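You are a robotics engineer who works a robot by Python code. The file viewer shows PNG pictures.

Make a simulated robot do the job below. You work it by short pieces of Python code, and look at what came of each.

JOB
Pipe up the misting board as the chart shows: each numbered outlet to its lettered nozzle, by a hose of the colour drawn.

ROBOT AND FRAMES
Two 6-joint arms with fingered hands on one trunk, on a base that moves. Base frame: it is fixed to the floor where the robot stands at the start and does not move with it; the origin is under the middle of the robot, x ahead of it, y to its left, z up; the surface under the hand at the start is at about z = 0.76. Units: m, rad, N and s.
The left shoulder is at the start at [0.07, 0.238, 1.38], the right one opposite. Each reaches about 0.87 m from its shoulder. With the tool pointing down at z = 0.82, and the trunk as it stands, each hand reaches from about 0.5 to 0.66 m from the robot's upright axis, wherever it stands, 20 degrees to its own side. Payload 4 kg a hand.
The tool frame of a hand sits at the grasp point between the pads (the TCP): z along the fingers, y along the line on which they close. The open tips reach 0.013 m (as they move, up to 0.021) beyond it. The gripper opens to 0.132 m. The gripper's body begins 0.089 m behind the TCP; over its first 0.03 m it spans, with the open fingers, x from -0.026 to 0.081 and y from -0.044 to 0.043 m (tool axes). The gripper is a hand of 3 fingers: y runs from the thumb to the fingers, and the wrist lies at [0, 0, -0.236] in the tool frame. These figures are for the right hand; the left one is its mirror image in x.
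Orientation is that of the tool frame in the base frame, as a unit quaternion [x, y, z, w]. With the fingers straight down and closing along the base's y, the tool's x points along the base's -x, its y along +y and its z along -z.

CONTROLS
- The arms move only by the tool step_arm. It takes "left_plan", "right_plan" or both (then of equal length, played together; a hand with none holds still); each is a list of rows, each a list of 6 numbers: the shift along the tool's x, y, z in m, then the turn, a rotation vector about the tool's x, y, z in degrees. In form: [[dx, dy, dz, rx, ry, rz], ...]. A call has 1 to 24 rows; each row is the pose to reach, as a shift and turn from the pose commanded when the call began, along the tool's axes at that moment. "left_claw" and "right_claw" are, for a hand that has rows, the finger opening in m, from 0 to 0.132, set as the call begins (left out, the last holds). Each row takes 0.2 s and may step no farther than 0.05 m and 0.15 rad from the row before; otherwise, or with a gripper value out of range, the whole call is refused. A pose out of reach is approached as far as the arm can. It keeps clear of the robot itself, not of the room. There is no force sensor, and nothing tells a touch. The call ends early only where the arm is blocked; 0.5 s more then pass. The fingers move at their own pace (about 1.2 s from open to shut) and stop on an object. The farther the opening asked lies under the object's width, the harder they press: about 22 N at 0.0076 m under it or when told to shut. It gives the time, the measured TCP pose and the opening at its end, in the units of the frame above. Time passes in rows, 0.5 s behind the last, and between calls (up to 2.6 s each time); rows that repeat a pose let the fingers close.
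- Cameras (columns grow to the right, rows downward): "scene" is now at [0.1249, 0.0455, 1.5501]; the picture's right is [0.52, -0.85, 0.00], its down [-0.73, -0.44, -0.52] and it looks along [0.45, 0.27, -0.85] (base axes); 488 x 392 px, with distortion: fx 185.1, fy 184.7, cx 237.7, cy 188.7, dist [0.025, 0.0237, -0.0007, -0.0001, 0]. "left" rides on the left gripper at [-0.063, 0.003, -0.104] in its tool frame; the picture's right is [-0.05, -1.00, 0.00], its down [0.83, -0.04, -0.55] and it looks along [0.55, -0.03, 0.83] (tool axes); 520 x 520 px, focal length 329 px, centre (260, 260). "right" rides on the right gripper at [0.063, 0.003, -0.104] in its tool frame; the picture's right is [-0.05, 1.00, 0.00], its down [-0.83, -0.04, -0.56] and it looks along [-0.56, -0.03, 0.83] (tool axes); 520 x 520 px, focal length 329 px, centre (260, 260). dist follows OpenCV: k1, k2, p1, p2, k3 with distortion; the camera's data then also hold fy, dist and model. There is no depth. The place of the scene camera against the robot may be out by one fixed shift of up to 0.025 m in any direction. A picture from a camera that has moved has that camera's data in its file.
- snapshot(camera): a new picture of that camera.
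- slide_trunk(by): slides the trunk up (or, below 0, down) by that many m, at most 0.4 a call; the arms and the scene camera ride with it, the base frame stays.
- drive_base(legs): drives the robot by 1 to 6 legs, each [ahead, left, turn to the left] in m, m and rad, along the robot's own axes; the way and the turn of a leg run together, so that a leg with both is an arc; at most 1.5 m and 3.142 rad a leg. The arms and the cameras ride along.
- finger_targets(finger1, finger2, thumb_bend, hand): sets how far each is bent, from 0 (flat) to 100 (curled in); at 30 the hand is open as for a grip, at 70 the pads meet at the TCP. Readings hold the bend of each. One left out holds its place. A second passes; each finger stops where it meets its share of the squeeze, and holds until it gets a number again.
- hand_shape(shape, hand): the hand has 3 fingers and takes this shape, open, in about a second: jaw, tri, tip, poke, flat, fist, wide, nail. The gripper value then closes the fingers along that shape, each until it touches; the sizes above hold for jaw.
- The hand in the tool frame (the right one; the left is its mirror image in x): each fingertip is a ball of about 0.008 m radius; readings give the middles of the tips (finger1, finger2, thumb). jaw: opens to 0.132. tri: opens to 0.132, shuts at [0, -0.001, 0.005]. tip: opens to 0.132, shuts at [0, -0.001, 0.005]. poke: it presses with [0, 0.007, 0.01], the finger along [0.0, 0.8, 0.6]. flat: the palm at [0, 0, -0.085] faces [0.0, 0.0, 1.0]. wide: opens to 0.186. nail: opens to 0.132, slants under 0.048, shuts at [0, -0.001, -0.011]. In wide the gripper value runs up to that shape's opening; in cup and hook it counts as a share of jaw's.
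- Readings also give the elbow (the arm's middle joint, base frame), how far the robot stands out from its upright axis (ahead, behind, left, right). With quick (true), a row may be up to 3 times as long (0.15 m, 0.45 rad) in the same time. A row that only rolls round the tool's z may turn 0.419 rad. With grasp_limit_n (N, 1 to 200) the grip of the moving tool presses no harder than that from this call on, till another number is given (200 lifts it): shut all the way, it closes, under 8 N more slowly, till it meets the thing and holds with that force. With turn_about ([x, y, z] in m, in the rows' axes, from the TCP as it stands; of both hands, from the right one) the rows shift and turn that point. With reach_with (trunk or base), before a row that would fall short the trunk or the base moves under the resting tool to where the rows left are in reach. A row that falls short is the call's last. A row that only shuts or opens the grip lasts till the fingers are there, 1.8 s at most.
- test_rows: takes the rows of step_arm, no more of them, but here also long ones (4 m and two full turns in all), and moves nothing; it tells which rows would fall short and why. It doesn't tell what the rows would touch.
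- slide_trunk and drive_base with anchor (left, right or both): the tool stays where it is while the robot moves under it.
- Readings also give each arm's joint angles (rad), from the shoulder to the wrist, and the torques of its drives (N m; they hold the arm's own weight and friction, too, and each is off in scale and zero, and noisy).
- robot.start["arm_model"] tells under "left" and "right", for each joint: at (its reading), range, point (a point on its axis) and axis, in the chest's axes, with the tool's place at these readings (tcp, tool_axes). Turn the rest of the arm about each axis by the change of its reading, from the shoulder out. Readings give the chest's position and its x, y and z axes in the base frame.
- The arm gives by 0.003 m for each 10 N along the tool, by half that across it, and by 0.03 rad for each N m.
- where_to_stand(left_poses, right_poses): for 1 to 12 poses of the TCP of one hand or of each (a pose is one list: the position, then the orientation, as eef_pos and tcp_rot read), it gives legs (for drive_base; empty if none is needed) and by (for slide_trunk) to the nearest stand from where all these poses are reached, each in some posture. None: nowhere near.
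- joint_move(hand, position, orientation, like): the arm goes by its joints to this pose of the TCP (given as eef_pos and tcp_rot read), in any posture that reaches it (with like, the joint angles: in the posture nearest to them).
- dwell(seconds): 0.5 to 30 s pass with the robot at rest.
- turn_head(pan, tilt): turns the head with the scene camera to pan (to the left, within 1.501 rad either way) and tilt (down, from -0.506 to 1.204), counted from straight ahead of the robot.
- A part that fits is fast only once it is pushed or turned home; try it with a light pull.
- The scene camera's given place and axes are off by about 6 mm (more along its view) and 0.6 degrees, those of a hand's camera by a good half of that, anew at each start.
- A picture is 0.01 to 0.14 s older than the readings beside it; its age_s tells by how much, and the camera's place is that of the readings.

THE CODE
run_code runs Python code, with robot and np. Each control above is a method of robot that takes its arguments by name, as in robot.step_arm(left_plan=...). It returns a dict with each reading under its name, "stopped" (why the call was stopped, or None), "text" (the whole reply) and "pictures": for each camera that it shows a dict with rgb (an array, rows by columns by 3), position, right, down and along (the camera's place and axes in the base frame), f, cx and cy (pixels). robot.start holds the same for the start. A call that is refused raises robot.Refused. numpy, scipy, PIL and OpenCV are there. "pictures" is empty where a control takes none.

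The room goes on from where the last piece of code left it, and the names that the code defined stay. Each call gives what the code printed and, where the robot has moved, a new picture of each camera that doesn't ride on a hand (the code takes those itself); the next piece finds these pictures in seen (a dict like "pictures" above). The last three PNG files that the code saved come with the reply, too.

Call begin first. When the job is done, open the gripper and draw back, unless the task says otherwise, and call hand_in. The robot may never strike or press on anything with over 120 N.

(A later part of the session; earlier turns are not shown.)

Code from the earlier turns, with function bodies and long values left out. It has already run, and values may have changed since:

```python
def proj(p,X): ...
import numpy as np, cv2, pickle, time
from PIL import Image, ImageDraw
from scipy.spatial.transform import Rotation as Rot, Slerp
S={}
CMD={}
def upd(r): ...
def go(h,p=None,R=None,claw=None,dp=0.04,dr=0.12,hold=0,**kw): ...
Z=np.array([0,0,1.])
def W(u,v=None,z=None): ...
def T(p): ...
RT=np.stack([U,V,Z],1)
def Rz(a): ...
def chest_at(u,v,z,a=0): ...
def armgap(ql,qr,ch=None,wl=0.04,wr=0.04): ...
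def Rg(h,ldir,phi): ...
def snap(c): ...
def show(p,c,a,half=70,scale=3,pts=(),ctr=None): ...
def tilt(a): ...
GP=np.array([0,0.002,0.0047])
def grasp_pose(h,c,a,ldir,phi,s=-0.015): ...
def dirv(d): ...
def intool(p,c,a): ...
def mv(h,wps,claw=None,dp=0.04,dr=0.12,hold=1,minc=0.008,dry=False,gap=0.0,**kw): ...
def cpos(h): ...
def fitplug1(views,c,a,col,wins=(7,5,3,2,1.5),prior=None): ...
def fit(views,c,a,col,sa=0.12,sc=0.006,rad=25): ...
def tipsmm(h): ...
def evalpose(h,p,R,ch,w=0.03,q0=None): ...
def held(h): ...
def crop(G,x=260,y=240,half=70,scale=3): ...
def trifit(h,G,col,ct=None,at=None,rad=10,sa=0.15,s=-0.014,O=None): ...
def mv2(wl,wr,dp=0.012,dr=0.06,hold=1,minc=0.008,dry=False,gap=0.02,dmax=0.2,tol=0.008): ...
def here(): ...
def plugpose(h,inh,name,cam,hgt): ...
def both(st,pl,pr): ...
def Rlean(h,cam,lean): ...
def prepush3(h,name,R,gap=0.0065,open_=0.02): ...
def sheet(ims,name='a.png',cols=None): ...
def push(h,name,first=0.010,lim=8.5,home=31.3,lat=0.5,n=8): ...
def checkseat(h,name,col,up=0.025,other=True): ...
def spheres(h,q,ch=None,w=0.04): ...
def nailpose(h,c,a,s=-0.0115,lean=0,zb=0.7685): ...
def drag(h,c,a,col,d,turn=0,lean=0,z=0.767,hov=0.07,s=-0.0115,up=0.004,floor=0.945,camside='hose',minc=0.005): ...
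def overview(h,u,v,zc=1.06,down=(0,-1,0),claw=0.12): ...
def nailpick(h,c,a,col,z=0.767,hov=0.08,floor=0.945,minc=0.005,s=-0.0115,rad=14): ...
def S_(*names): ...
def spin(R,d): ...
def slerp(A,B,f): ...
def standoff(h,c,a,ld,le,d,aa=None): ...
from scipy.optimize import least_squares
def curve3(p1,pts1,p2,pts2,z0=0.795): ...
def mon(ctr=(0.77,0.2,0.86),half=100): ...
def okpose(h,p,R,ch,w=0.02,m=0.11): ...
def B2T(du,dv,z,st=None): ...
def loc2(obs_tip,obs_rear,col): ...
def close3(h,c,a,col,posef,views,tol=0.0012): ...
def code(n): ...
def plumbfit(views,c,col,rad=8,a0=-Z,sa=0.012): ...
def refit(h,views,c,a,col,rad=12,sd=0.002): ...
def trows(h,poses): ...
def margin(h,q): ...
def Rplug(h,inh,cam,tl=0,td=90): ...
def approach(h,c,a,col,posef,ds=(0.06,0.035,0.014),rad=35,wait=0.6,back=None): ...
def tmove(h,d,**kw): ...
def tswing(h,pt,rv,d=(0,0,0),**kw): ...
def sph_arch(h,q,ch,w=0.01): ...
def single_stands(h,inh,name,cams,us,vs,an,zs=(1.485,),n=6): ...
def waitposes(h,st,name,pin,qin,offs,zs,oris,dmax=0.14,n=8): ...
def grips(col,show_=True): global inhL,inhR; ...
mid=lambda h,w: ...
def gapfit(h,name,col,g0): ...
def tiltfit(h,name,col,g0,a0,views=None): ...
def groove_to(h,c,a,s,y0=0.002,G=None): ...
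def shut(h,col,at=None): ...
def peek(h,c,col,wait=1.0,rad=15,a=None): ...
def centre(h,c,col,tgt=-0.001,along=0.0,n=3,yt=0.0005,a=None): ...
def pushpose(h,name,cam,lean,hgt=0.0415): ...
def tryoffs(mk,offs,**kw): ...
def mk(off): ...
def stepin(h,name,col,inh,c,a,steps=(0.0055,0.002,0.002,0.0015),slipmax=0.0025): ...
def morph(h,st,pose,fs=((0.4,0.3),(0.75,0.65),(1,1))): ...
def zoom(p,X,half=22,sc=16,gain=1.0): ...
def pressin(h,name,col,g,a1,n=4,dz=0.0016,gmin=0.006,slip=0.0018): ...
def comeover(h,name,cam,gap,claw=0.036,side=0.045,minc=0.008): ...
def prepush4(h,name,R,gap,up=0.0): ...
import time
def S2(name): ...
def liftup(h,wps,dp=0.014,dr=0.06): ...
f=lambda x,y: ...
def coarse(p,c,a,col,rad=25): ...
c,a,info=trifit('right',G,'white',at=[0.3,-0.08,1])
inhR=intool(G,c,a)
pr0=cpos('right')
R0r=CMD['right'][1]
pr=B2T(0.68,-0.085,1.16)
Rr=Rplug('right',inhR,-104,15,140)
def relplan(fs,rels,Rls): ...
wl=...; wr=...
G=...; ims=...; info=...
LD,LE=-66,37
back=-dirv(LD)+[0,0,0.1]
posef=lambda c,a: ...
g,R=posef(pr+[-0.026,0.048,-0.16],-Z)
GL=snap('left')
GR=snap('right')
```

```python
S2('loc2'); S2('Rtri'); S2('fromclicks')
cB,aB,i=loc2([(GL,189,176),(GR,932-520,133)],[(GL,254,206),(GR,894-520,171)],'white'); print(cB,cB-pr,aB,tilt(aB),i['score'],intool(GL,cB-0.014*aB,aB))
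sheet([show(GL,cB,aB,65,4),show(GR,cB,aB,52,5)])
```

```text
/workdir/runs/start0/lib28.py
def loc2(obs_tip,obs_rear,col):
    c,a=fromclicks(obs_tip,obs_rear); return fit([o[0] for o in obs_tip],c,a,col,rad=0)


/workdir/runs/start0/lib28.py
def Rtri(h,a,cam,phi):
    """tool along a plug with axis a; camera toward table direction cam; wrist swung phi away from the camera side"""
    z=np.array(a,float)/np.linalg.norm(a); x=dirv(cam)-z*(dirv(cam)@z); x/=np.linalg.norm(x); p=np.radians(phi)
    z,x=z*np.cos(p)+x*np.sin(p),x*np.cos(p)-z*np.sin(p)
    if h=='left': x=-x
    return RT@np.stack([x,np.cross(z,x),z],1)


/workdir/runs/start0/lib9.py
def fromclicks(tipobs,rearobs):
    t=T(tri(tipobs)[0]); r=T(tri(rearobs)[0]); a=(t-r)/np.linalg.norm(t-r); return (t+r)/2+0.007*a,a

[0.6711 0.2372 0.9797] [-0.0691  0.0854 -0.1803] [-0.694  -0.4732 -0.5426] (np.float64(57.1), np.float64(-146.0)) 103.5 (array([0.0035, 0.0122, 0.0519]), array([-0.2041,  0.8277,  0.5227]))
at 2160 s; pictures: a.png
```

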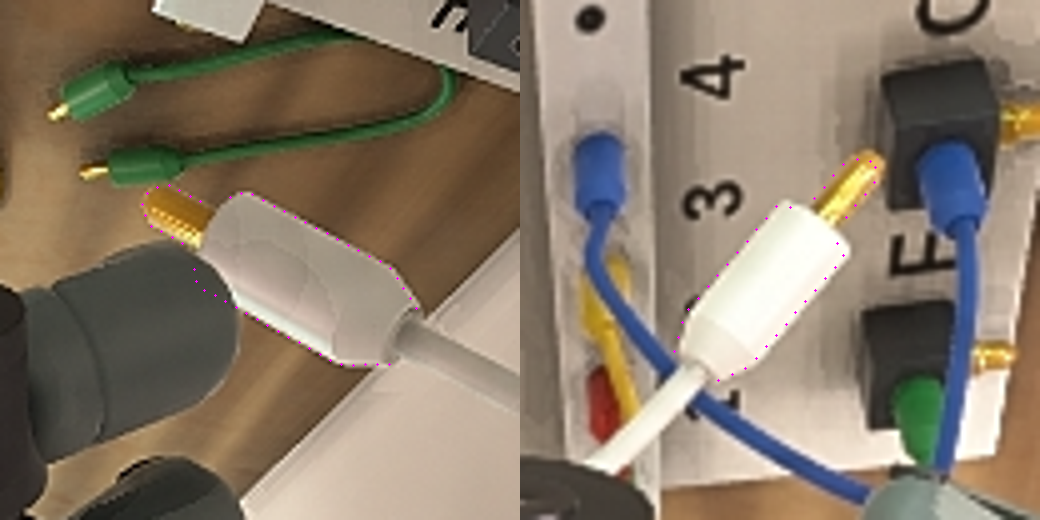

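```python
def bez(P,n=25):
    t=np.linspace(0,1,n)[:,None]; return (1-t)**3*P[0]+3*t*(1-t)**2*P[1]+3*t*t*(1-t)*P[2]+t**3*P[3]
pts=np.array([(290,228),(304,250),(311,290),(313,330),(305,400),(290,450),(275,490)],float); P0=cB-0.028*aB
def mk(x): return [P0,P0-x[0]*aB,x[1:4],x[4:7]]
x0=np.r_[0.06,pr+[-0.025,0.045,-0.08],pr+[-0.02,0.02,0.0]]
def f(x):
    B=bez(mk(x),120); uv=proj(GL,np.array([W(b) for b in B])); L=np.linalg.norm(np.diff(B,axis=0),axis=1).sum()
    return np.r_[np.linalg.norm(uv[None]-pts[:,None],axis=2).min(1)/2,(x-x0)/np.r_[0.03,[0.03]*3,[0.01]*3],(L-0.2)/0.02]
s=least_squares(f,x0); HB=bez(mk(s.x)); print(s.fun.round(1)); print((HB[::3]-pr).round(3))
def hoseclear(h,pose,H):
    p,R=pose; X=(np.array([W(b) for b in H])-W(p))@R; X[:,0]*=1 if h=='right' else -1; d=[]
    def box(lo,hi): return np.linalg.norm(np.maximum(np.maximum(np.array(lo)-X,X-np.array(hi)),0),axis=1).min()
    def seg(a,b,r):
        a,b=np.array(a),np.array(b); t=np.clip((X-a)@(b-a)/((b-a)@(b-a)),0,1); return np.linalg.norm(X-a-t[:,None]*(b-a),axis=1).min()-r
    d=[box((-0.028,-0.046,-0.24),(0.085,0.046,-0.085))]
    for x,sg in ((0.012,1),(-0.012,1),(0,-1)): d+=[seg((x,sg*0.03,-0.085),(x,sg*0.048,-0.035),0.013),seg((x,sg*0.048,-0.035),(x,sg*0.02,0.0),0.009)]
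    return min(d)-0.003
ch=chest_at(*here()[:3],np.radians(here()[3])); res=[]
def Rax(h,a,roll,phi):
    """tool along axis a; roll 0: camera under; phi>0: wrist toward the camera side"""
    z=np.array(a,float); d=-Z-z*(-Z@z); d/=np.linalg.norm(d); x=Rot.from_rotvec(z*np.radians(roll)).apply(d); p=np.radians(-phi)
    z,x=z*np.cos(p)+x*np.sin(p),x*np.cos(p)-z*np.sin(p)
    if h=='left': x=-x
    return RT@np.stack([x,np.cross(z,x),z],1)
for dy in (0,10,20):
  for dd in ((0,0,0),(0,0,0.04),(-0.04,0,0.04)):
    p2=pr+dd; R2=Rz(dy)@Rr; rr=evalpose('right',p2,R2,ch,0.01)
    if rr is None or rr[1]<0.1: print('holder no',dy,dd); continue
    cc=p2+Rz(dy)@(cB-pr); aa=Rz(dy)@aB; H=p2+(HB-pr)@Rz(dy).T
    for roll in range(-120,121,30):
      for phi in (15,28):
        R=Rax('left',aa,roll,phi); g=cc-0.014*aa-T(R@GP); r=evalpose('left',g,R,ch,0.03)
        if r is None or r[1]<0.1 or r[2]<0.015: continue
        print(dy,dd,roll,phi,'cam',T(-R[:,0]).round(2),'z',T(R[:,2]).round(2),round(r[1],2),round(r[2],3),'gap',round(armgap(r[0],rr[0],ch,0.03,0.01),3),'hose',round(hoseclear('left',(g,R),H),3),'q7',r[0][6].round(2))
```

```text
[ 3.2  2.   1.7  1.3  1.2  0.8  0.6  0.   0.7  1.4 -0.6  1.5  0.9  0.1  0.1]
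[[-0.05   0.099 -0.165]
 [-0.036  0.106 -0.152]
 [-0.025  0.108 -0.139]
 [-0.017  0.104 -0.124]
 [-0.011  0.096 -0.106]
 [-0.008  0.084 -0.086]
 [-0.006  0.068 -0.061]
 [-0.005  0.049 -0.033]
 [-0.005  0.029  0.001]]
holder no 10 (0, 0, 0)
holder no 10 (0, 0, 0.04)
holder no 10 (-0.04, 0, 0.04)
holder no 20 (0, 0, 0)
holder no 20 (0, 0, 0.04)
holder no 20 (-0.04, 0, 0.04)
at 2160 s; pictures: none, as the robot has not moved
```

```python
t0=time.time()
for du,dv,z in ((0.68,-0.085,1.16),(0.60,-0.10,1.22),(0.56,-0.12,1.25),(0.60,-0.10,1.30)):
    p2=B2T(du,dv,z); rr=evalpose('right',p2,Rr,ch,0.01); print(du,dv,z,None if rr is None else (rr[0].round(2),round(rr[1],2)))
    cc=p2+(cB-pr); aa=aB; H=p2+(HB-pr)
    for roll in range(-180,180,45):
      for phi in (30,):
        R=Rax('left',aa,roll,phi); g=cc-0.014*aa-T(R@GP); r=evalpose('left',g,R,ch,0.03)
        print('   ',roll,phi,'cam',T(-R[:,0]).round(2),'z',T(R[:,2]).round(2),'hose',round(hoseclear('left',(g,R),H),3),None if r is None else (r[0].round(2),round(r[1],2),round(r[2],3),r[3]))
print(time.time()-t0)
```

```text
0.68 -0.085 1.16 (array([ 0.85, -0.19,  0.  ,  1.08,  0.1 , -1.67, -2.8 ]), np.float64(0.2))
    -180 30 cam [-0.74 -0.5   0.46] z [-0.38 -0.26 -0.89] hose -0.007 None
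    -135 30 cam [-0.97  0.08  0.24] z [-0.24 -0.59 -0.77] hose 0.002 None
    -90 30 cam [-0.83  0.48 -0.27] z [-0.32 -0.82 -0.47] hose 0.008 None
    -45 30 cam [-0.42  0.46 -0.79] z [-0.56 -0.81 -0.17] hose 0.008 None
    0 30 cam [ 0.04  0.03 -1.  ] z [-0.83 -0.56 -0.05] hose 0.008 None
    45 30 cam [ 0.27 -0.56 -0.79] z [-0.96 -0.23 -0.17] hose 0.008 None
    90 30 cam [ 0.14 -0.95 -0.27] z [-0.88  0.   -0.47] hose -0.003 None
    135 30 cam [-0.28 -0.93  0.24] z [-0.64 -0.01 -0.77] hose -0.003 None
0.6 -0.1 1.22 None
    -180 30 cam [-0.74 -0.5   0.46] z [-0.38 -0.26 -0.89] hose -0.007 (array([ 0.93, -0.3 ,  0.  ,  0.5 ,  0.19, -1.77, -0.69]), np.float64(0.1), np.float64(0.06), 'chart')
    -135 30 cam [-0.97  0.08  0.24] z [-0.24 -0.59 -0.77] hose 0.002 (array([ 0.66, -0.19,  0.  ,  0.92,  0.53, -1.76, -1.38]), np.float64(0.16), np.float64(0.069), 'chart')
    -90 30 cam [-0.83  0.48 -0.27] z [-0.32 -0.82 -0.47] hose 0.008 None
    -45 30 cam [-0.42  0.46 -0.79] z [-0.56 -0.81 -0.17] hose 0.008 None
    0 30 cam [ 0.04  0.03 -1.  ] z [-0.83 -0.56 -0.05] hose 0.008 None
    45 30 cam [ 0.27 -0.56 -0.79] z [-0.96 -0.23 -0.17] hose 0.008 None
    90 30 cam [ 0.14 -0.95 -0.27] z [-0.88  0.   -0.47] hose -0.003 None
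    135 30 cam [-0.28 -0.93  0.24] z [-0.64 -0.01 -0.77] hose -0.003 None
0.56 -0.12 1.25 None
    -180 30 cam [-0.74 -0.5   0.46] z [-0.38 -0.26 -0.89] hose -0.007 None
    -135 30 cam [-0.97  0.08  0.24] z [-0.24 -0.59 -0.77] hose 0.002 (array([ 0.51, -0.27,  0.  ,  1.24,  0.47, -1.91, -1.29]), np.float64(0.04), np.float64(0.045), 'chart')
    -90 30 cam [-0.83  0.48 -0.27] z [-0.32 -0.82 -0.47] hose 0.008 (array([ 0.57, -0.12,  0.  ,  0.95,  0.95, -1.81, -2.07]), np.float64(0.2), np.float64(0.051), 'chart')
    -45 30 cam [-0.42  0.46 -0.79] z [-0.56 -0.81 -0.17] hose 0.008 None
    0 30 cam [ 0.04  0.03 -1.  ] z [-0.83 -0.56 -0.05] hose 0.008 None
    45 30 cam [ 0.27 -0.56 -0.79] z [-0.96 -0.23 -0.17] hose 0.008 None
    90 30 cam [ 0.14 -0.95 -0.27] z [-0.88  0.   -0.47] hose -0.003 None
    135 30 cam [-0.28 -0.93  0.24] z [-0.64 -0.01 -0.77] hose -0.003 None
0.6 -0.1 1.3 None
    -180 30 cam [-0.74 -0.5   0.46] z [-0.38 -0.26 -0.89] hose -0.007 None
    -135 30 cam [-0.97  0.08  0.24] z [-0.24 -0.59 -0.77] hose 0.002 (array([ 0.68, -0.21,  0.  ,  1.14,  0.56, -1.96, -1.24]), np.float64(0.05), np.float64(0.109), 'chart')
    -90 30 cam [-0.83  0.48 -0.27] z [-0.32 -0.82 -0.47] hose 0.008 (array([ 0.73, -0.08,  0.  ,  0.85,  1.  , -1.85, -2.03]), np.float64(0.16), np.float64(0.114), 'chart')
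    -45 30 cam [-0.42  0.46 -0.79] z [-0.56 -0.81 -0.17] hose 0.008 None
    0 30 cam [ 0.04  0.03 -1.  ] z [-0.83 -0.56 -0.05] hose 0.008 None
    45 30 cam [ 0.27 -0.56 -0.79] z [-0.96 -0.23 -0.17] hose 0.008 None
    90 30 cam [ 0.14 -0.95 -0.27] z [-0.88  0.   -0.47] hose -0.003 None
    135 30 cam [-0.28 -0.93  0.24] z [-0.64 -0.01 -0.77] hose -0.003 None
0.7266407012939453
at 2160 s; pictures: none, as the robot has not moved
```

```python
out=[]
for tl,td,cam in ((15,140,-104),(10,160,-104),(10,190,-104),(15,190,-104),(15,215,-104),(0,0,-104)):
  R2=Rplug('right',inhR,cam,tl,td)
  for du in (0.58,0.61,0.64):
    for dv in (-0.09,-0.11,-0.13):
      for z in (1.17,1.21,1.25):
        p2=B2T(du,dv,z); rr=evalpose('right',p2,R2,ch,0.01)
        if rr is None or rr[1]<0.105: continue
        cc=p2+(cB-pr); H=p2+(HB-pr)
        for roll in (-100,-115,-130):
            R=Rax('left',aB,roll,32); g=cc-0.014*aB-T(R@GP); r=evalpose('left',g,R,ch,0.03)
            if r is None or r[1]<0.105 or r[2]<0.02: continue
            out.append((round(min(r[1],rr[1]),2),tl,td,du,dv,z,roll,round(rr[1],2),round(r[1],2),round(r[2],3),round(armgap(r[0],rr[0],ch,0.03,0.01),3),round(hoseclear('left',(g,R),H),3)))
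out.sort(reverse=True); print(len(out))
for o in out[:30]: print(*[float(x) for x in o])
```

```text
73
0.23 15.0 215.0 0.61 -0.09 1.17 -115.0 0.23 0.28 0.051 0.115 0.008
0.23 15.0 215.0 0.61 -0.11 1.17 -115.0 0.23 0.25 0.051 0.115 0.008
0.22 15.0 215.0 0.61 -0.09 1.17 -130.0 0.23 0.22 0.066 0.11 0.007
0.21 15.0 215.0 0.64 -0.09 1.21 -130.0 0.21 0.26 0.103 0.11 0.007
0.21 15.0 190.0 0.61 -0.11 1.17 -115.0 0.21 0.25 0.051 0.114 0.008
0.2 15.0 215.0 0.64 -0.11 1.21 -130.0 0.2 0.23 0.103 0.11 0.007
0.2 15.0 215.0 0.64 -0.13 1.21 -130.0 0.2 0.2 0.103 0.11 0.007
0.2 15.0 190.0 0.61 -0.09 1.17 -115.0 0.2 0.28 0.051 0.114 0.008
0.2 15.0 190.0 0.61 -0.09 1.17 -130.0 0.2 0.22 0.066 0.108 0.007
0.19 15.0 215.0 0.61 -0.11 1.17 -130.0 0.23 0.19 0.066 0.11 0.007
0.19 15.0 190.0 0.64 -0.09 1.21 -130.0 0.19 0.26 0.103 0.108 0.007
0.19 15.0 190.0 0.61 -0.11 1.17 -130.0 0.21 0.19 0.066 0.108 0.007
0.18 15.0 215.0 0.61 -0.13 1.17 -115.0 0.23 0.18 0.051 0.115 0.008
0.18 15.0 215.0 0.58 -0.09 1.17 -115.0 0.18 0.22 0.033 0.115 0.008
0.18 15.0 215.0 0.58 -0.11 1.17 -115.0 0.18 0.19 0.033 0.115 0.008
0.18 15.0 190.0 0.64 -0.11 1.21 -130.0 0.18 0.23 0.103 0.108 0.007
0.18 15.0 190.0 0.64 -0.13 1.21 -130.0 0.18 0.2 0.103 0.108 0.007
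0.18 15.0 190.0 0.61 -0.13 1.17 -115.0 0.21 0.18 0.051 0.114 0.008
0.17 15.0 215.0 0.61 -0.13 1.17 -130.0 0.23 0.17 0.066 0.11 0.007
0.17 15.0 190.0 0.61 -0.13 1.17 -130.0 0.21 0.17 0.066 0.108 0.007
0.16 15.0 215.0 0.58 -0.09 1.17 -130.0 0.18 0.16 0.04 0.11 0.007
0.16 15.0 215.0 0.58 -0.13 1.17 -115.0 0.19 0.16 0.033 0.115 0.008
0.16 15.0 190.0 0.58 -0.09 1.17 -115.0 0.16 0.22 0.033 0.114 0.008
0.16 15.0 190.0 0.58 -0.09 1.17 -130.0 0.16 0.16 0.04 0.108 0.007
0.16 15.0 190.0 0.58 -0.11 1.17 -115.0 0.16 0.19 0.033 0.114 0.008
0.16 15.0 190.0 0.58 -0.13 1.17 -115.0 0.16 0.16 0.033 0.114 0.008
0.16 10.0 190.0 0.61 -0.09 1.17 -115.0 0.16 0.28 0.051 0.114 0.008
0.16 10.0 190.0 0.61 -0.09 1.17 -130.0 0.16 0.22 0.066 0.108 0.007
0.15 15.0 215.0 0.61 -0.09 1.21 -100.0 0.15 0.31 0.068 0.124 0.008
0.15 15.0 215.0 0.61 -0.09 1.21 -115.0 0.15 0.25 0.071 0.115 0.008
at 2160 s; pictures: none, as the robot has not moved
```

```python
p2=B2T(0.625,-0.095,1.195); R2=Rplug('right',inhR,-104,15,200); cc=p2+(cB-pr)
R=Rax('left',aB,-120,32); g=cc-0.014*aB-T(R@GP); zb=-T(R[:,2]); print(g,zb)
mv('left',[(cpos('left')+[-0.02,0.04,0.03],None)],dp=0.015,hold=0)
print(mv('left',[(g+0.06*zb+[-0.02,0.05,0],R)],dry=True),mv('right',[(p2,R2)],dry=True))
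mv('left',[(g+0.06*zb+[-0.02,0.05,0],R)],dp=0.015,dr=0.1,hold=0)
mv('right',[(p2,R2)],dp=0.008,dr=0.03,hold=2); pr,Rr=p2,R2; upd(robot.dwell(seconds=1.0))
GL=snap('left'); GR=snap('right'); print(trifit('right',GR,'white',*inhR)[2],tipsmm('right')); sheet([Image.fromarray(GL['rgb']),Image.fromarray(GR['rgb'])])
```

```text
[0.627  0.2386 1.0241] [0.2112 0.6995 0.6827]
left err 0.0000 margin 0.19 clear 0.091 chart armgap 0.161 q [ 0.65  0.05  0.    0.95  0.84 -1.82 -1.67]
right err 0.0000 margin 0.19 clear 0.114 wall armgap 0.168 q [ 0.63 -0.09  0.    1.52  0.45 -1.82 -2.73]
True True
{'n': [39], 'med': 0.6, 'score': 22.3, 's': -0.015, 'ct': array([ 4.6,  3.2, 18.7]), 'at': array([0.305, 0.03 , 0.952])} [[12.5, 9.6, 4.9], [-11.7, 11.5, 5.9], [0.4, -12.1, 5.1]]
at 2169 s; pictures: scene, a.png
```

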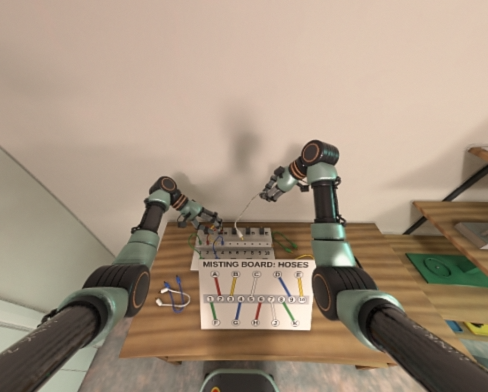

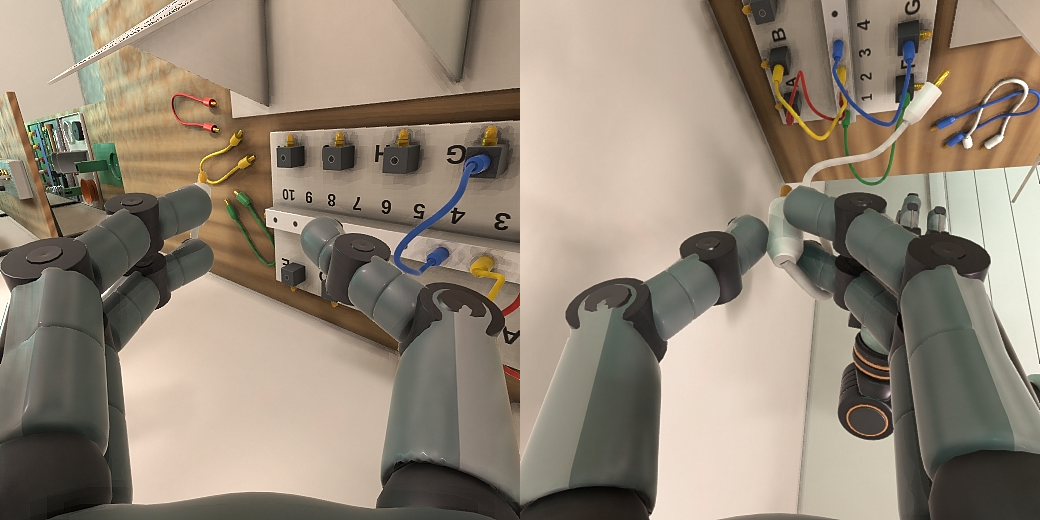

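```python
go('left',claw=0.075,hold=3); GL=snap('left'); GR=snap('right'); sheet([crop(GL,200,200,65,4),crop(GR,408,95,52,5),Image.fromarray(GL['rgb'])])
```

```text
at 2171 s; pictures: scene, a.png
```

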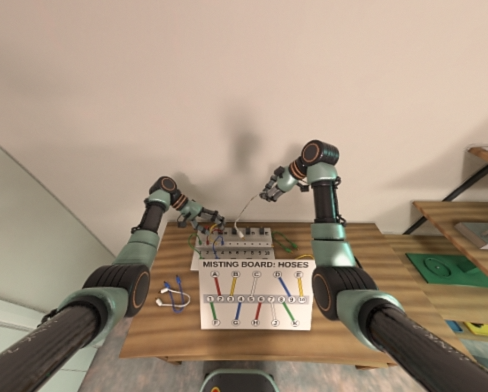

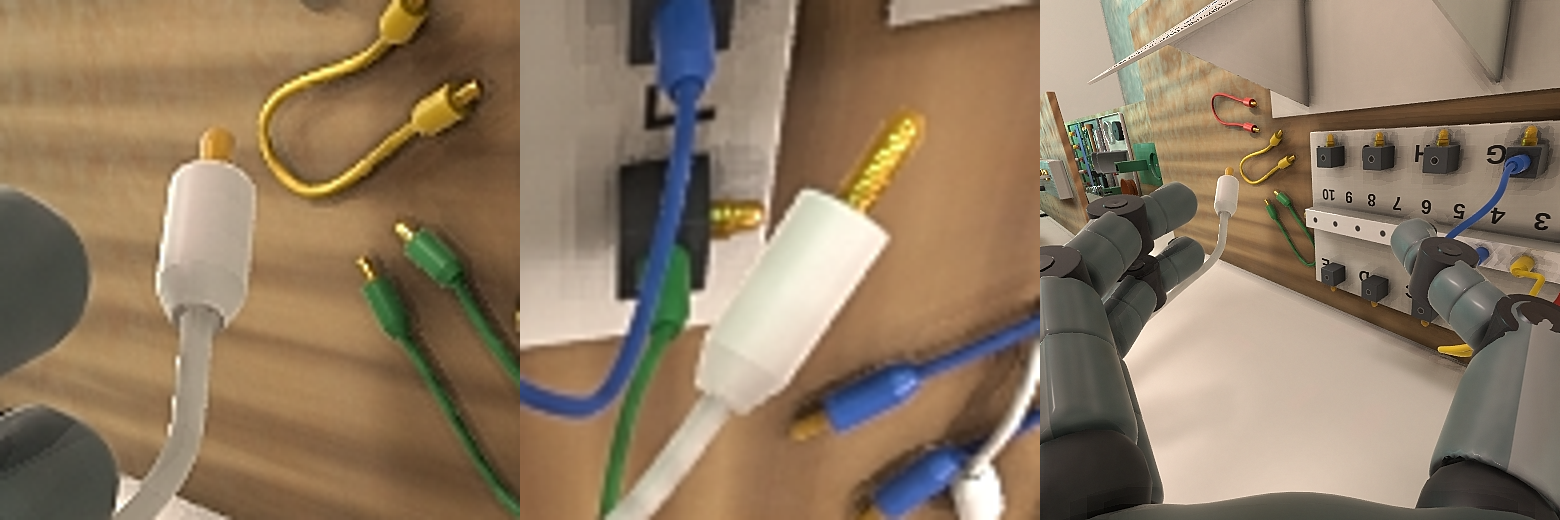

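```python
cB,aB,i=loc2([(GL,135+217/4,135+130/4),(GR,356+(912-520)/5,43+112/5)],[(GL,135+200/4,135+315/4),(GR,356+(718-520)/5,43+402/5)],'white'); print(cB,cB-pr,aB,tilt(aB),i['score'],intool(GL,cB-0.014*aB,aB))
def hosefit(cB,aB,obs,top):
    P0=cB-0.028*aB; mk=lambda x:[P0,P0-x[0]*aB,x[1:4],x[4:7]]; x0=np.r_[0.06,(P0+top)/2+[0.02,0.02,0],top]
    def f(x):
        B=bez(mk(x),150); BW=np.array([W(b) for b in B]); L=np.linalg.norm(np.diff(B,axis=0),axis=1).sum()
        return np.concatenate([np.linalg.norm(proj(p,BW)[None]-np.array(pts,float)[:,None],axis=2).min(1)/2 for p,pts in obs]+[(x-x0)/np.r_[0.03,[0.04]*3,[0.012]*3],[(L-0.21)/0.02]])
    s=least_squares(f,x0); print('hose res',s.fun.round(1)); return bez(mk(s.x))
HB=hosefit(cB,aB,[(GL,[(182,245),(175,258),(160,272),(135,295)]),(GR,[(368,145),(345,158),(315,163),(292,170)])],pr+[-0.02,0.02,0.0]); print((HB[::3]-pr).round(3))
rr=evalpose('right',pr,Rr,ch,0.01)
for roll in (-75,-90,-105,-120,-135):
  for phi in (25,33):
    R=Rax('left',aB,roll,phi); g=cB-0.014*aB-T(R@GP); r=evalpose('left',g,R,ch,0.03)
    print(roll,phi,'z',T(R[:,2]).round(2),'hose',round(hoseclear('left',(g,R),HB),3),None if r is None else (r[0].round(2),round(r[1],2),round(r[2],3),r[3],round(armgap(r[0],rr[0],ch,0.03,0.01),3)))
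sheet([show(GL,cB,aB,65,4),show(GR,cB,aB,52,5)])
```

```text
[0.6081 0.2241 1.0252] [-0.077   0.0822 -0.1698] [-0.5741 -0.5845 -0.5734] (np.float64(55.0), np.float64(-134.0)) 90.5 (array([0.0223, 0.0431, 0.0906]), array([-0.3869,  0.0457,  0.921 ]))
hose res [ 2.7  2.1  0.7  1.   1.6  0.3  0.6  0.6 -0.   1.2 -0.8 -1.   1.  -0.7 -0.   0.1]
[[-0.061  0.099 -0.154]
 [-0.048  0.106 -0.142]
 [-0.034  0.105 -0.132]
 [-0.02   0.096 -0.121]
 [-0.009  0.082 -0.108]
 [-0.001  0.064 -0.091]
 [ 0.003  0.045 -0.069]
 [ 0.001  0.027 -0.039]
 [-0.008  0.011 -0.   ]]
-75 25 z [-0.27 -0.86 -0.43] hose 0.009 None
-75 33 z [-0.16 -0.92 -0.37] hose 0.008 None
-90 25 z [-0.22 -0.83 -0.52] hose 0.009 (array([ 0.81, -0.07,  0.  ,  0.44,  0.95, -1.56, -2.23]), np.float64(0.29), np.float64(0.062), 'chart', np.float64(0.122))
-90 33 z [-0.09 -0.87 -0.48] hose 0.008 (array([ 0.61, -0.05,  0.  ,  0.76,  1.02, -1.53, -2.14]), np.float64(0.28), np.float64(0.044), 'chart', np.float64(0.128))
-105 25 z [-0.19 -0.77 -0.61] hose 0.009 (array([ 0.69, -0.09,  0.  ,  0.72,  0.83, -1.6 , -1.86]), np.float64(0.26), np.float64(0.073), 'chart', np.float64(0.112))
-105 33 z [-0.05 -0.8  -0.6 ] hose 0.008 (array([ 0.53, -0.09,  0.  ,  0.98,  0.86, -1.54, -1.79]), np.float64(0.22), np.float64(0.058), 'chart', np.float64(0.116))
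-120 25 z [-0.17 -0.7  -0.69] hose 0.009 (array([ 0.66, -0.13,  0.  ,  0.83,  0.69, -1.63, -1.55]), np.float64(0.22), np.float64(0.078), 'chart', np.float64(0.105))
-120 33 z [-0.04 -0.71 -0.7 ] hose 0.008 (array([ 0.51, -0.14,  0.  ,  1.09,  0.67, -1.58, -1.49]), np.float64(0.16), np.float64(0.078), 'chart', np.float64(0.107))
-135 25 z [-0.19 -0.62 -0.76] hose 0.009 (array([ 0.67, -0.17,  0.  ,  0.86,  0.56, -1.67, -1.28]), np.float64(0.18), np.float64(0.08), 'chart', np.float64(0.102))
-135 33 z [-0.05 -0.6  -0.8 ] hose 0.008 (array([ 0.53, -0.2 ,  0.  ,  1.12,  0.48, -1.63, -1.23]), np.float64(0.11), np.float64(0.077), 'chart', np.float64(0.102))
at 2171 s; pictures: a.png
```

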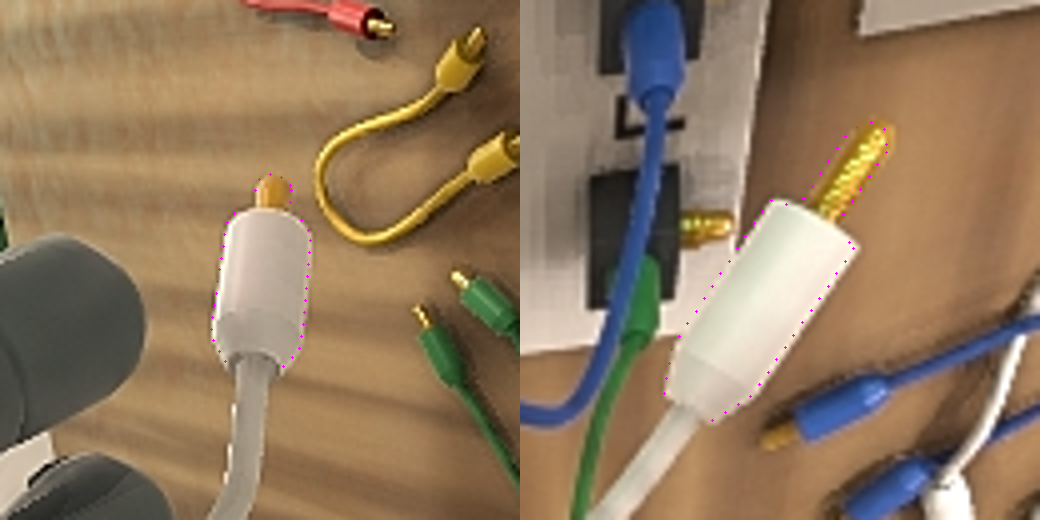

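```python
RL_=Rax('left',aB,-100,25); posef=lambda c,a:(c-0.014*a-T(RL_@GP),RL_); PLUMB=False
cam=T(-RL_[:,0]); back=cam*0.75-T(RL_[:,2])*0.66; g,R=posef(cB,aB)
print([round(hoseclear('left',(g+d*back,R),HB),3) for d in (0.05,0.03,0.015,0)])
go('left',claw=0.036,hold=0)
mv('left',[(g+0.055*back+[0,0.02,0.01],R)],dp=0.012,dr=0.06,hold=0)
c,a,views,ims=approach('left',cB,aB,'white',posef,back=back,ds=(0.045,0.024,0.010),rad=25)
GR=snap('right'); c2,a2,info=fit([views[-1],GR],c,a,'white',rad=6); print(c2,a2,info['score'])
sheet(ims+[Image.fromarray(views[-1]['rgb']).resize((390,390)),Image.fromarray(GR['rgb']).resize((390,390))],cols=3)
```

```text
[np.float64(0.031), np.float64(0.015), np.float64(0.007), np.float64(0.009)]
d 0.045 [0.6079 0.2214 1.0272] [-0.54 -0.62 -0.57] 60.4 in tool [35.6  1.4 30.4] [-0.38  0.01  0.92]
d 0.024 [0.6069 0.2221 1.0274] [-0.55 -0.61 -0.57] 72.2 in tool [17.3  1.4 15.2] [-0.4   0.01  0.92]
d 0.01 [0.606  0.2229 1.0293] [-0.51 -0.64 -0.57] 75.1 in tool [ 6.1 -0.4  5.7] [-0.35  0.01  0.94]
[0.6072 0.2192 1.0272] [-0.5372 -0.6228 -0.5688] 118.8
at 2179 s; pictures: scene, a.png
```

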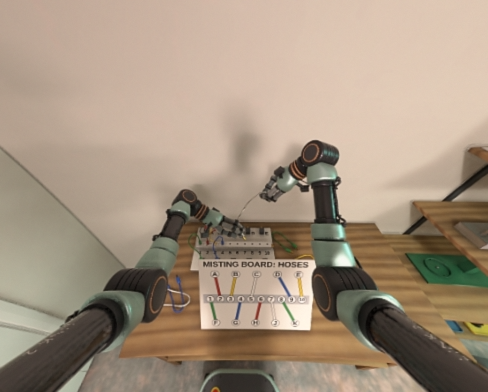

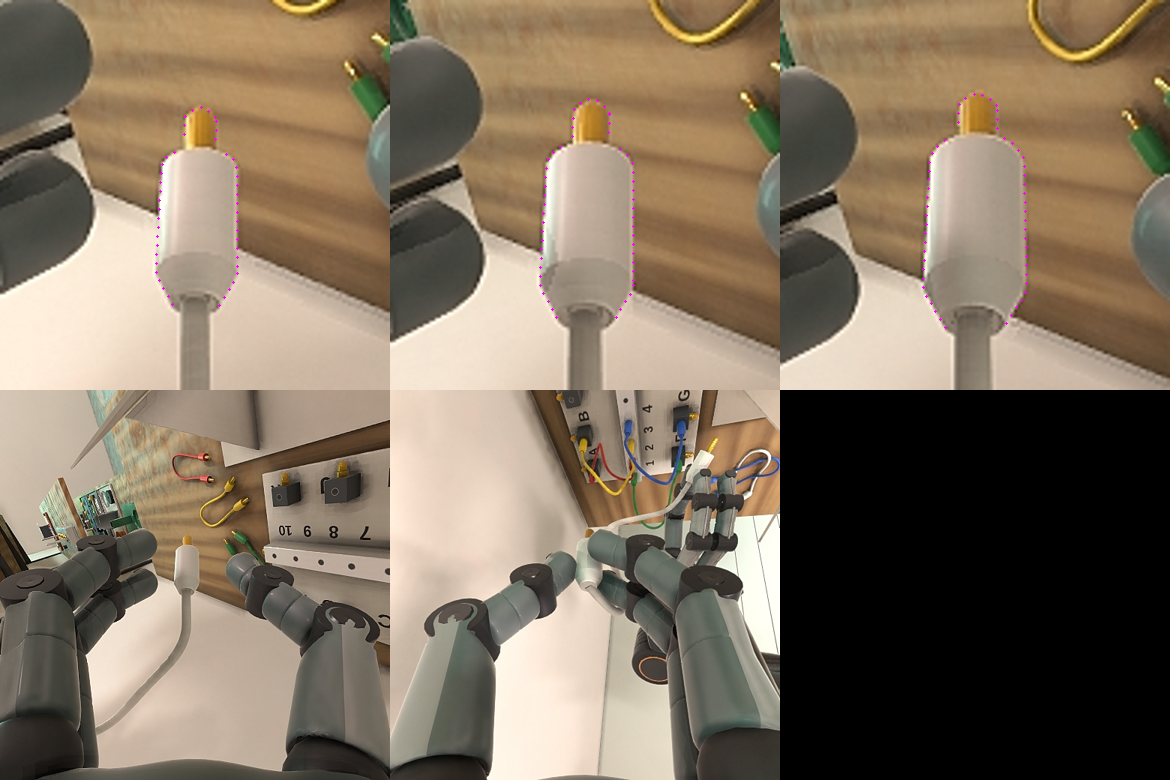

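```python
def halfshut(h,c,a,col,ws=(0.021,0.014)):
    ims=[]
    for w in ws:
        go(h,claw=w,hold=2,grasp_limit_n=20); G=snap(h); c0=c.copy(); a0=a.copy(); c2,_=coarse(G,c,a,col,6); c2,a2,info=fitplug1([G],c2,a,col,(5,4,3,2,2),lambda cc,aa:np.r_[[*((aa-a0)/0.05)]*3,(cc-c0)/0.01])
        ct,at=intool(G,c2-0.014*a2,a2); e=ct-GP; n=np.array([at[2],0,-at[0]]); print(w,tipsmm(h),'across %.1f along %.1f y %.1f'%(e@n*1000,e@at*1000,e[1]*1000),at.round(2),info['score']); ims.append(show(G,c2,a2,65,3))
    return ims
def fullshut(h,col,at):
    ims=[]
    for w in (0.0105,0.0055):
        go(h,claw=w,hold=2,grasp_limit_n=20); print(w,tipsmm(h),S[h+'_width']); ims.append(crop(snap(h),260,225,65,3))
    G=snap(h); c,a,info=trifit(h,G,col,at=at); print(info); return intool(G,c,a),ims+[show(G,c,a,65,3),Image.fromarray(G['rgb']).resize((390,390))]
c,a,O,ok=centre('left',c,'white',n=4,along=0.0,tgt=-0.002,a=a); ims=[show(O,c,a,65,3)]
if ok: ims+=halfshut('left',c,a,'white')
GR=snap('right'); m=proj(GR,W(c))[0].astype(int); sheet(ims+[crop(GR,m[0],m[1],65,3)])
```

```text
[0.6062 0.2224 1.0291] off [ 6.5 -0.2  6.2] across 8.3 along 3.4 [-0.36  0.01  0.93] 73.0
[0.6071 0.2227 1.0286] off [-1.8  0.7 -0.9] across -2.0 along -0.2 [-0.36  0.01  0.93] 77.7
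0.021 [[-11.3, 18.0, 4.6], [11.6, 18.1, 4.9], [0.0, -20.0, 3.6]] across -2.1 along -0.6 y 0.7 [-0.37  0.    0.93] 66.0
0.014 [[-12.1, 14.6, 4.8], [11.7, 14.7, 4.3], [0.1, -15.8, 3.6]] across -0.8 along 0.7 y 0.0 [-0.38  0.01  0.93] 44.6
at 2184 s; pictures: scene, a.png
```

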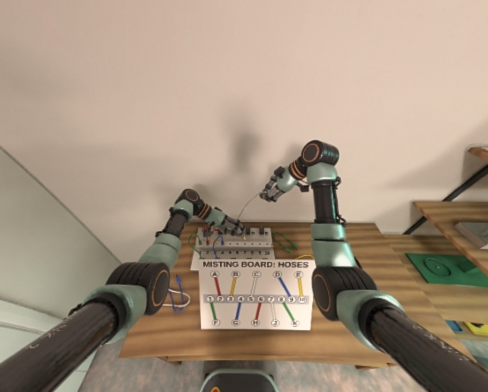

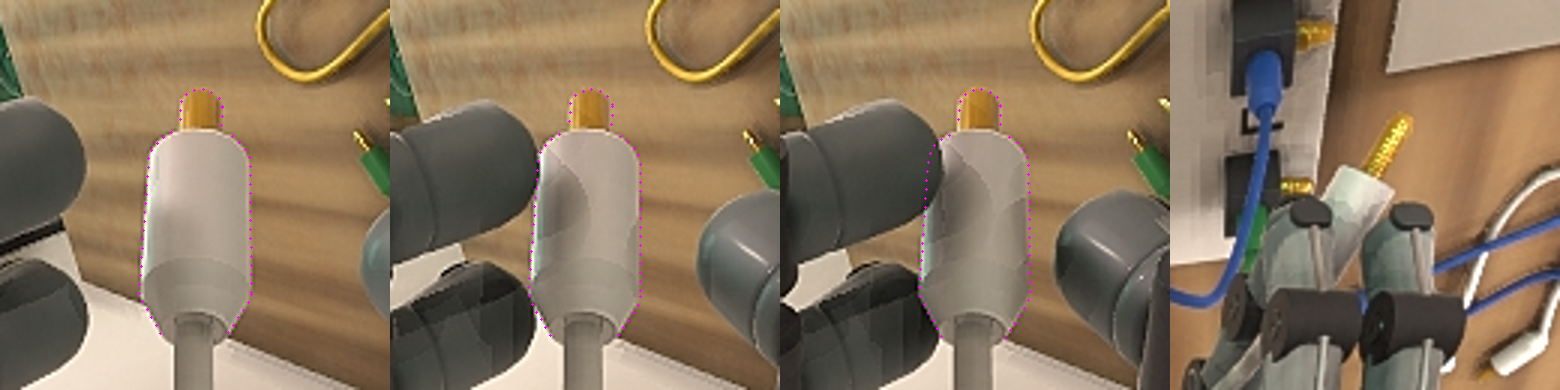

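```python
inhL,ims=fullshut('left','white',[-0.35,0,1]); GR=snap('right'); sheet(ims+[crop(GR,m[0],m[1],65,3)],cols=3); info=trifit('right',GR,'white',*inhR); print(info[2])
```

```text
0.0105 [[-12.1, 10.2, 3.7], [12.0, 11.1, 3.9], [0.2, -9.9, 2.2]] 0.0081
0.0055 [[-12.6, 8.7, 3.6], [12.5, 10.2, 4.1], [0.2, -9.9, 2.2]] 0.0072
{'n': [24], 'med': 0.24, 'score': 20.9, 's': -0.0152, 'ct': array([-2.4,  1.8, 19.6]), 'at': array([-0.154, -0.052,  0.987])}
{'n': [29], 'med': 0.3, 'score': 22.2, 's': -0.0256, 'ct': array([ 2.2,  3.5, 30. ]), 'at': array([0.085, 0.025, 0.996])}
at 2186 s; pictures: scene, a.png
```

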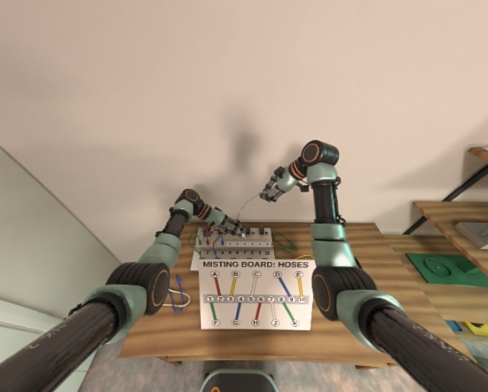

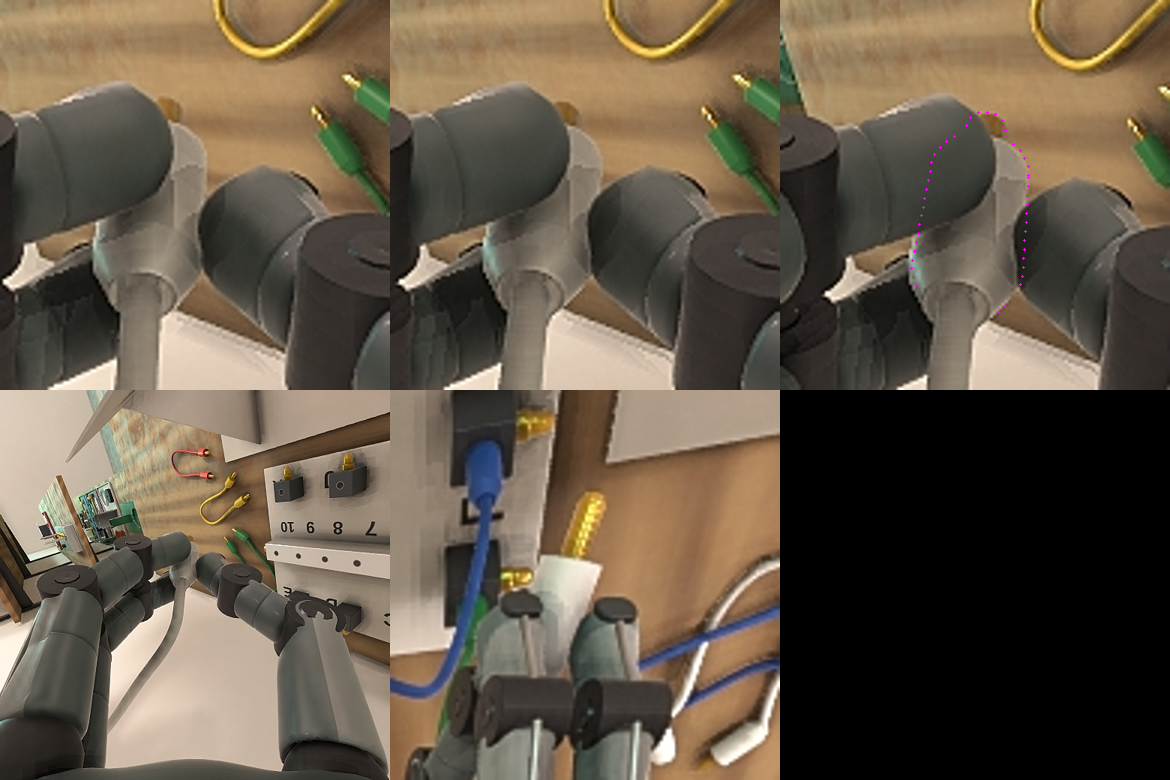

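```python
c,a,info=trifit('right',GR,'white',*inhR,rad=0); print(info,tipsmm('right')); sheet([show(GR,c,a,65,5),crop(GR,260,225,65,5)])
inhR=intool(GR,c,a)
t0=time.time()
SC=single_stands('left',inhL,'C',(150,165,180),(0.19,0.22,0.25,0.28),(0.10,0.14,0.18,0.22),(0,),zs=(1.485,1.44))
for s in SC: print(s[:6],s[6].round(2),round(sph_arch('left',s[6],chest_at(*s[0][:3],np.radians(s[0][3]))),3))
print(time.time()-t0); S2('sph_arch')
```

```text
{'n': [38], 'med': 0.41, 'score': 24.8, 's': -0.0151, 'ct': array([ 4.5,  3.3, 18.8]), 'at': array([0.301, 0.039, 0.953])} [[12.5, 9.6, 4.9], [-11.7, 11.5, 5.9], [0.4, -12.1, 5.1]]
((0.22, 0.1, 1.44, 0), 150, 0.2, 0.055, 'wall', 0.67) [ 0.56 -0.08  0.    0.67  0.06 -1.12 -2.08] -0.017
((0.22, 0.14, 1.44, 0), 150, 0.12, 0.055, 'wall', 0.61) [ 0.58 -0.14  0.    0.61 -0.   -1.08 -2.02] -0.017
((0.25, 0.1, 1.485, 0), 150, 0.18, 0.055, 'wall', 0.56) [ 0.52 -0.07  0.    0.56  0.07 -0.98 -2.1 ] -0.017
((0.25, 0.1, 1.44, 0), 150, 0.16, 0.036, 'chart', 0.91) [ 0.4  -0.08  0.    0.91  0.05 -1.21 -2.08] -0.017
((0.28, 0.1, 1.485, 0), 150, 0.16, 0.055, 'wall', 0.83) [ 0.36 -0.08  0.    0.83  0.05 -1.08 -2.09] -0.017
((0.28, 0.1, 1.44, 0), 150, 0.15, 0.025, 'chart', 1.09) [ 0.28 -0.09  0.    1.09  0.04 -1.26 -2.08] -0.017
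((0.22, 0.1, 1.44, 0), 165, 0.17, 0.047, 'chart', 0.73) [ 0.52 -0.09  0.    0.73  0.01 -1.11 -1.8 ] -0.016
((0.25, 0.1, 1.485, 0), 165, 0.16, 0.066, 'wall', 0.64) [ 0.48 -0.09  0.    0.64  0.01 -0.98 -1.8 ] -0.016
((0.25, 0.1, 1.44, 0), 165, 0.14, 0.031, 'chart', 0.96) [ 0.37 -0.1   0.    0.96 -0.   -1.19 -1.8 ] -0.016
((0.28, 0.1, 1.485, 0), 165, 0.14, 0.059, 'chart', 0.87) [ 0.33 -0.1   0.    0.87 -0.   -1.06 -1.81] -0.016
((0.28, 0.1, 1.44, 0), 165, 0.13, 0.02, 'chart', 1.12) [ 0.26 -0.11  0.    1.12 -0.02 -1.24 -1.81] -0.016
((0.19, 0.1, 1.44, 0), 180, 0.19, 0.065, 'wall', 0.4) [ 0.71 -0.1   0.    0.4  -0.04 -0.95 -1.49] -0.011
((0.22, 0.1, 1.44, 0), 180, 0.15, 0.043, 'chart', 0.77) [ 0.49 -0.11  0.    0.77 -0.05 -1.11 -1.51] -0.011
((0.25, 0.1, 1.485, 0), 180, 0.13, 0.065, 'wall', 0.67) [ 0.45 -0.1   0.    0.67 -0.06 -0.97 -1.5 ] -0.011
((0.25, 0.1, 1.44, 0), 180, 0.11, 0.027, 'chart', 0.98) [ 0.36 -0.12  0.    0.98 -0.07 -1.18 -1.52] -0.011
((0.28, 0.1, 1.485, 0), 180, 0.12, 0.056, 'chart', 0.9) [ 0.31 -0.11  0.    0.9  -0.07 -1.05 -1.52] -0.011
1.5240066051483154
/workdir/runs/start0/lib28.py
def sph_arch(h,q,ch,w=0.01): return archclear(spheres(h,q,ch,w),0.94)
at 2186 s; pictures: a.png
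```

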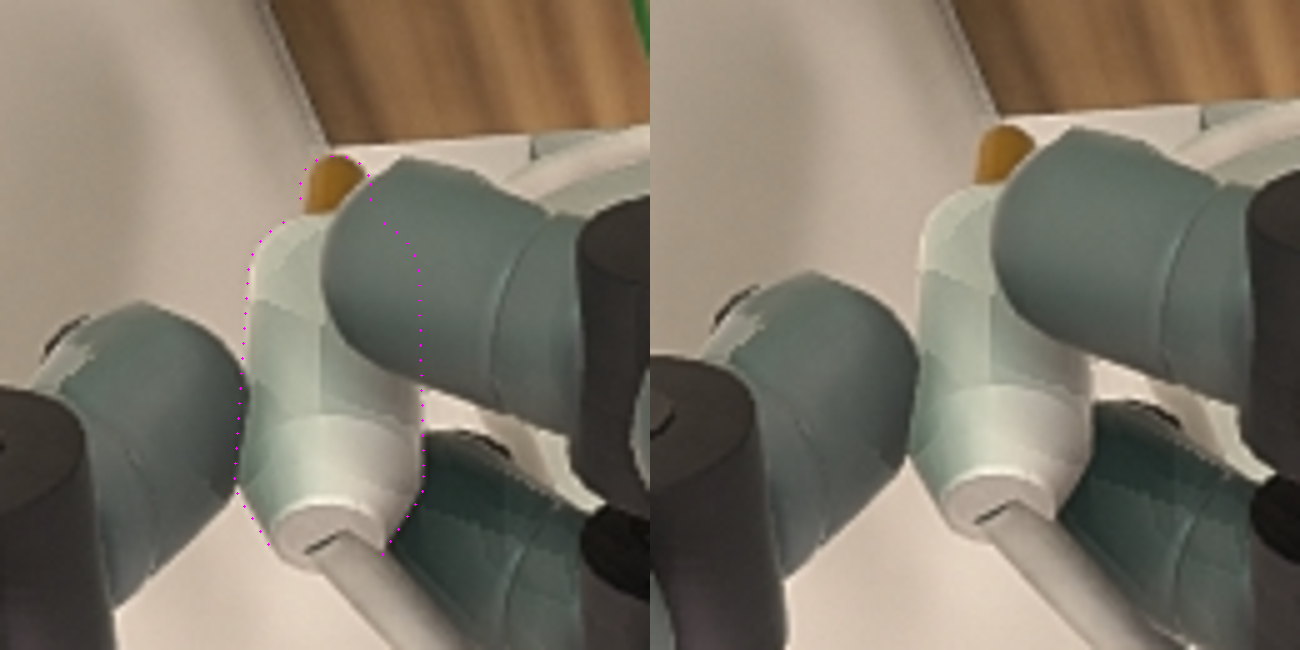

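```python
t0=time.time(); out=[]
oris=[((ld,le,sp),Rg('right',ld,le)@Rz(sp)) for ld in (60,80) for le in (45,58) for sp in (0,25,45)]
for st,cam in (((0.22,0.12,1.45,0),155),((0.24,0.115,1.47,0),160),((0.22,0.11,1.45,0),170)):
    ch=chest_at(*st[:3],np.radians(st[3])); P=plugpose('left',inhL,'C',cam,0.0); r=evalpose('left',*P,ch,0.02); print(st,cam,r[0].round(2),round(r[1],2),round(r[2],3),r[3])
    o=waitposes('right',st,'C',P,r[0],[(-0.02,-0.10),(-0.05,-0.10),(-0.03,-0.12),(-0.07,-0.10)],(0.885,0.91),oris,dmax=0.15)
    o=[x for x in o if 60<x[8][0]<460 and 20<x[8][1]<185]; o.sort(key=lambda x:-x[4])
    for x in o[:12]: print('  ',x[1:])
print(time.time()-t0)
```

```text
(0.22, 0.12, 1.45, 0) 155 [ 0.53 -0.12  0.    0.75  0.01 -1.15 -1.96] 0.19 0.06 wall
   ([0.763, 0.141, 0.885], (80, 58, 45), 0.135, 0.2, 0.042, 0.045, 0.055, [259.0, 160.0], 0.257)
   ([0.763, 0.141, 0.91], (80, 58, 45), 0.145, 0.17, 0.038, 0.053, 0.08, [239.0, 136.0], 0.266)
   ([0.763, 0.141, 0.91], (80, 58, 25), 0.145, 0.12, 0.038, 0.053, 0.083, [241.0, 128.0], 0.265)
(0.24, 0.115, 1.47, 0) 160 [ 0.45 -0.11  0.    0.8  -0.01 -1.12 -1.87] 0.17 0.063 wall
   ([0.763, 0.141, 0.885], (80, 58, 45), 0.135, 0.18, 0.053, 0.044, 0.055, [259.0, 160.0], 0.257)
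   ([0.763, 0.141, 0.91], (80, 58, 45), 0.145, 0.15, 0.047, 0.052, 0.08, [239.0, 136.0], 0.266)
(0.22, 0.11, 1.45, 0) 170 [ 0.49 -0.12  0.    0.81 -0.03 -1.15 -1.69] 0.18 0.056 chart
   ([0.763, 0.141, 0.885], (80, 58, 45), 0.135, 0.18, 0.045, 0.046, 0.055, [259.0, 160.0], 0.257)
6.296143293380737
at 2186 s; pictures: none, as the robot has not moved
```

```python
ST=(0.23,0.118,1.465,0); CAM_=160; PRw=(np.array([0.763,0.141,0.89]),Rg('right',80,58)@Rz(45)); PLg=plugpose('left',inhL,'C',CAM_,0.0)
both(ST,PLg,PRw)
sh=np.array([here()[0]-ST[0],here()[1]-ST[1],here()[2]-ST[2]]); pl0,pr0=cpos('left'),cpos('right'); Rl0,Rr0=CMD['left'][1],CMD['right'][1]
def mk(off):
    l=PLg[0]+sh+off; r=PRw[0]+sh+off
    return [(pl0+(l-pl0)*0.3+[0,0,0.02],slerp(Rl0,PLg[1],0.3)),(l,PLg[1])],[(pr0+(r-pr0)*0.4,slerp(Rr0,PRw[1],0.35)),(r,PRw[1])]
wl,wr=tryoffs(mk,[(0.03,-0.0,0.17),(0.05,-0.01,0.17),(0.06,-0.02,0.17),(0.08,-0.02,0.17)],dmax=0.2); print(wl[-1][0],wr[-1][0])
```

```text
(0.23, 0.118, 1.465, 0) True L ([0.49, -0.12, 0.0, 0.75, -0.01, -1.11, -1.87], 0.18, 0.063, 'wall') R ([0.47, -0.11, 0.0, 0.58, 1.06, -1.09, -2.69], 0.19, 0.051, 'chart') gap 0.049 d 0.136
left err 0.0000 margin 0.16 clear 0.076 chart q [ 0.49 -0.14  0.    1.31 -0.03 -1.67 -1.86]
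right err 0.0000 margin 0.10 clear 0.062 chart q [ 0.36 -0.17  0.    1.32  0.83 -1.45 -2.15]
gap 0.048 max dist 0.185 rows 17
left err 0.0000 margin 0.17 clear 0.077 chart q [ 0.56 -0.15  0.    1.19 -0.03 -1.62 -1.85]
right err 0.0000 margin 0.15 clear 0.073 chart q [ 0.43 -0.14  0.    1.22  0.87 -1.43 -2.17]
gap 0.048 max dist 0.185 rows 17
[0.6742 0.3742 1.0261] [0.6435 0.2518 1.0775]
at 2186 s; pictures: none, as the robot has not moved
```

```python
def grips(col,rad=0):
    global inhL,inhR
    ims=[]
    for h in ('left','right'):
        G=snap(h); inh=inhL if h=='left' else inhR; c,a,info=trifit(h,G,col,*inh,rad=rad); print(h,info['score'],info['ct'],info['at'],info['s'],(np.array(S[h+'_fingertips'])[:,1]*1000).round(1))
        ims.append(Image.fromarray(G['rgb']))
        if info['score']>15:
            if h=='left': inhL=intool(G,c,a)
            else: inhR=intool(G,c,a)
    return ims
mv2(wl[:1],wr[:1],dp=0.01,dr=0.05,hold=0); ims=grips('white')
mv2(wl[1:],wr[1:],dp=0.01,dr=0.05,hold=1); ims+=grips('white'); sheet(ims,cols=2)
```

```text
left 16.6 [-2.4  3.7 16.6] [-0.198 -0.023  0.98 ] -0.0123 [  9.4   9.8 -11.7]
right 27.2 [ 4.5  3.4 18.6] [0.304 0.027 0.952] -0.0148 [  9.6  11.5 -12.1]
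left 17.6 [-1.   3.  19.8] [-0.064 -0.001  0.998] -0.0153 [  9.4  11.1 -11.7]
right 26.6 [ 3.6  3.4 19.2] [0.235 0.037 0.971] -0.0152 [  9.6  11.5 -12.1]
at 2192 s; pictures: scene, a.png
```

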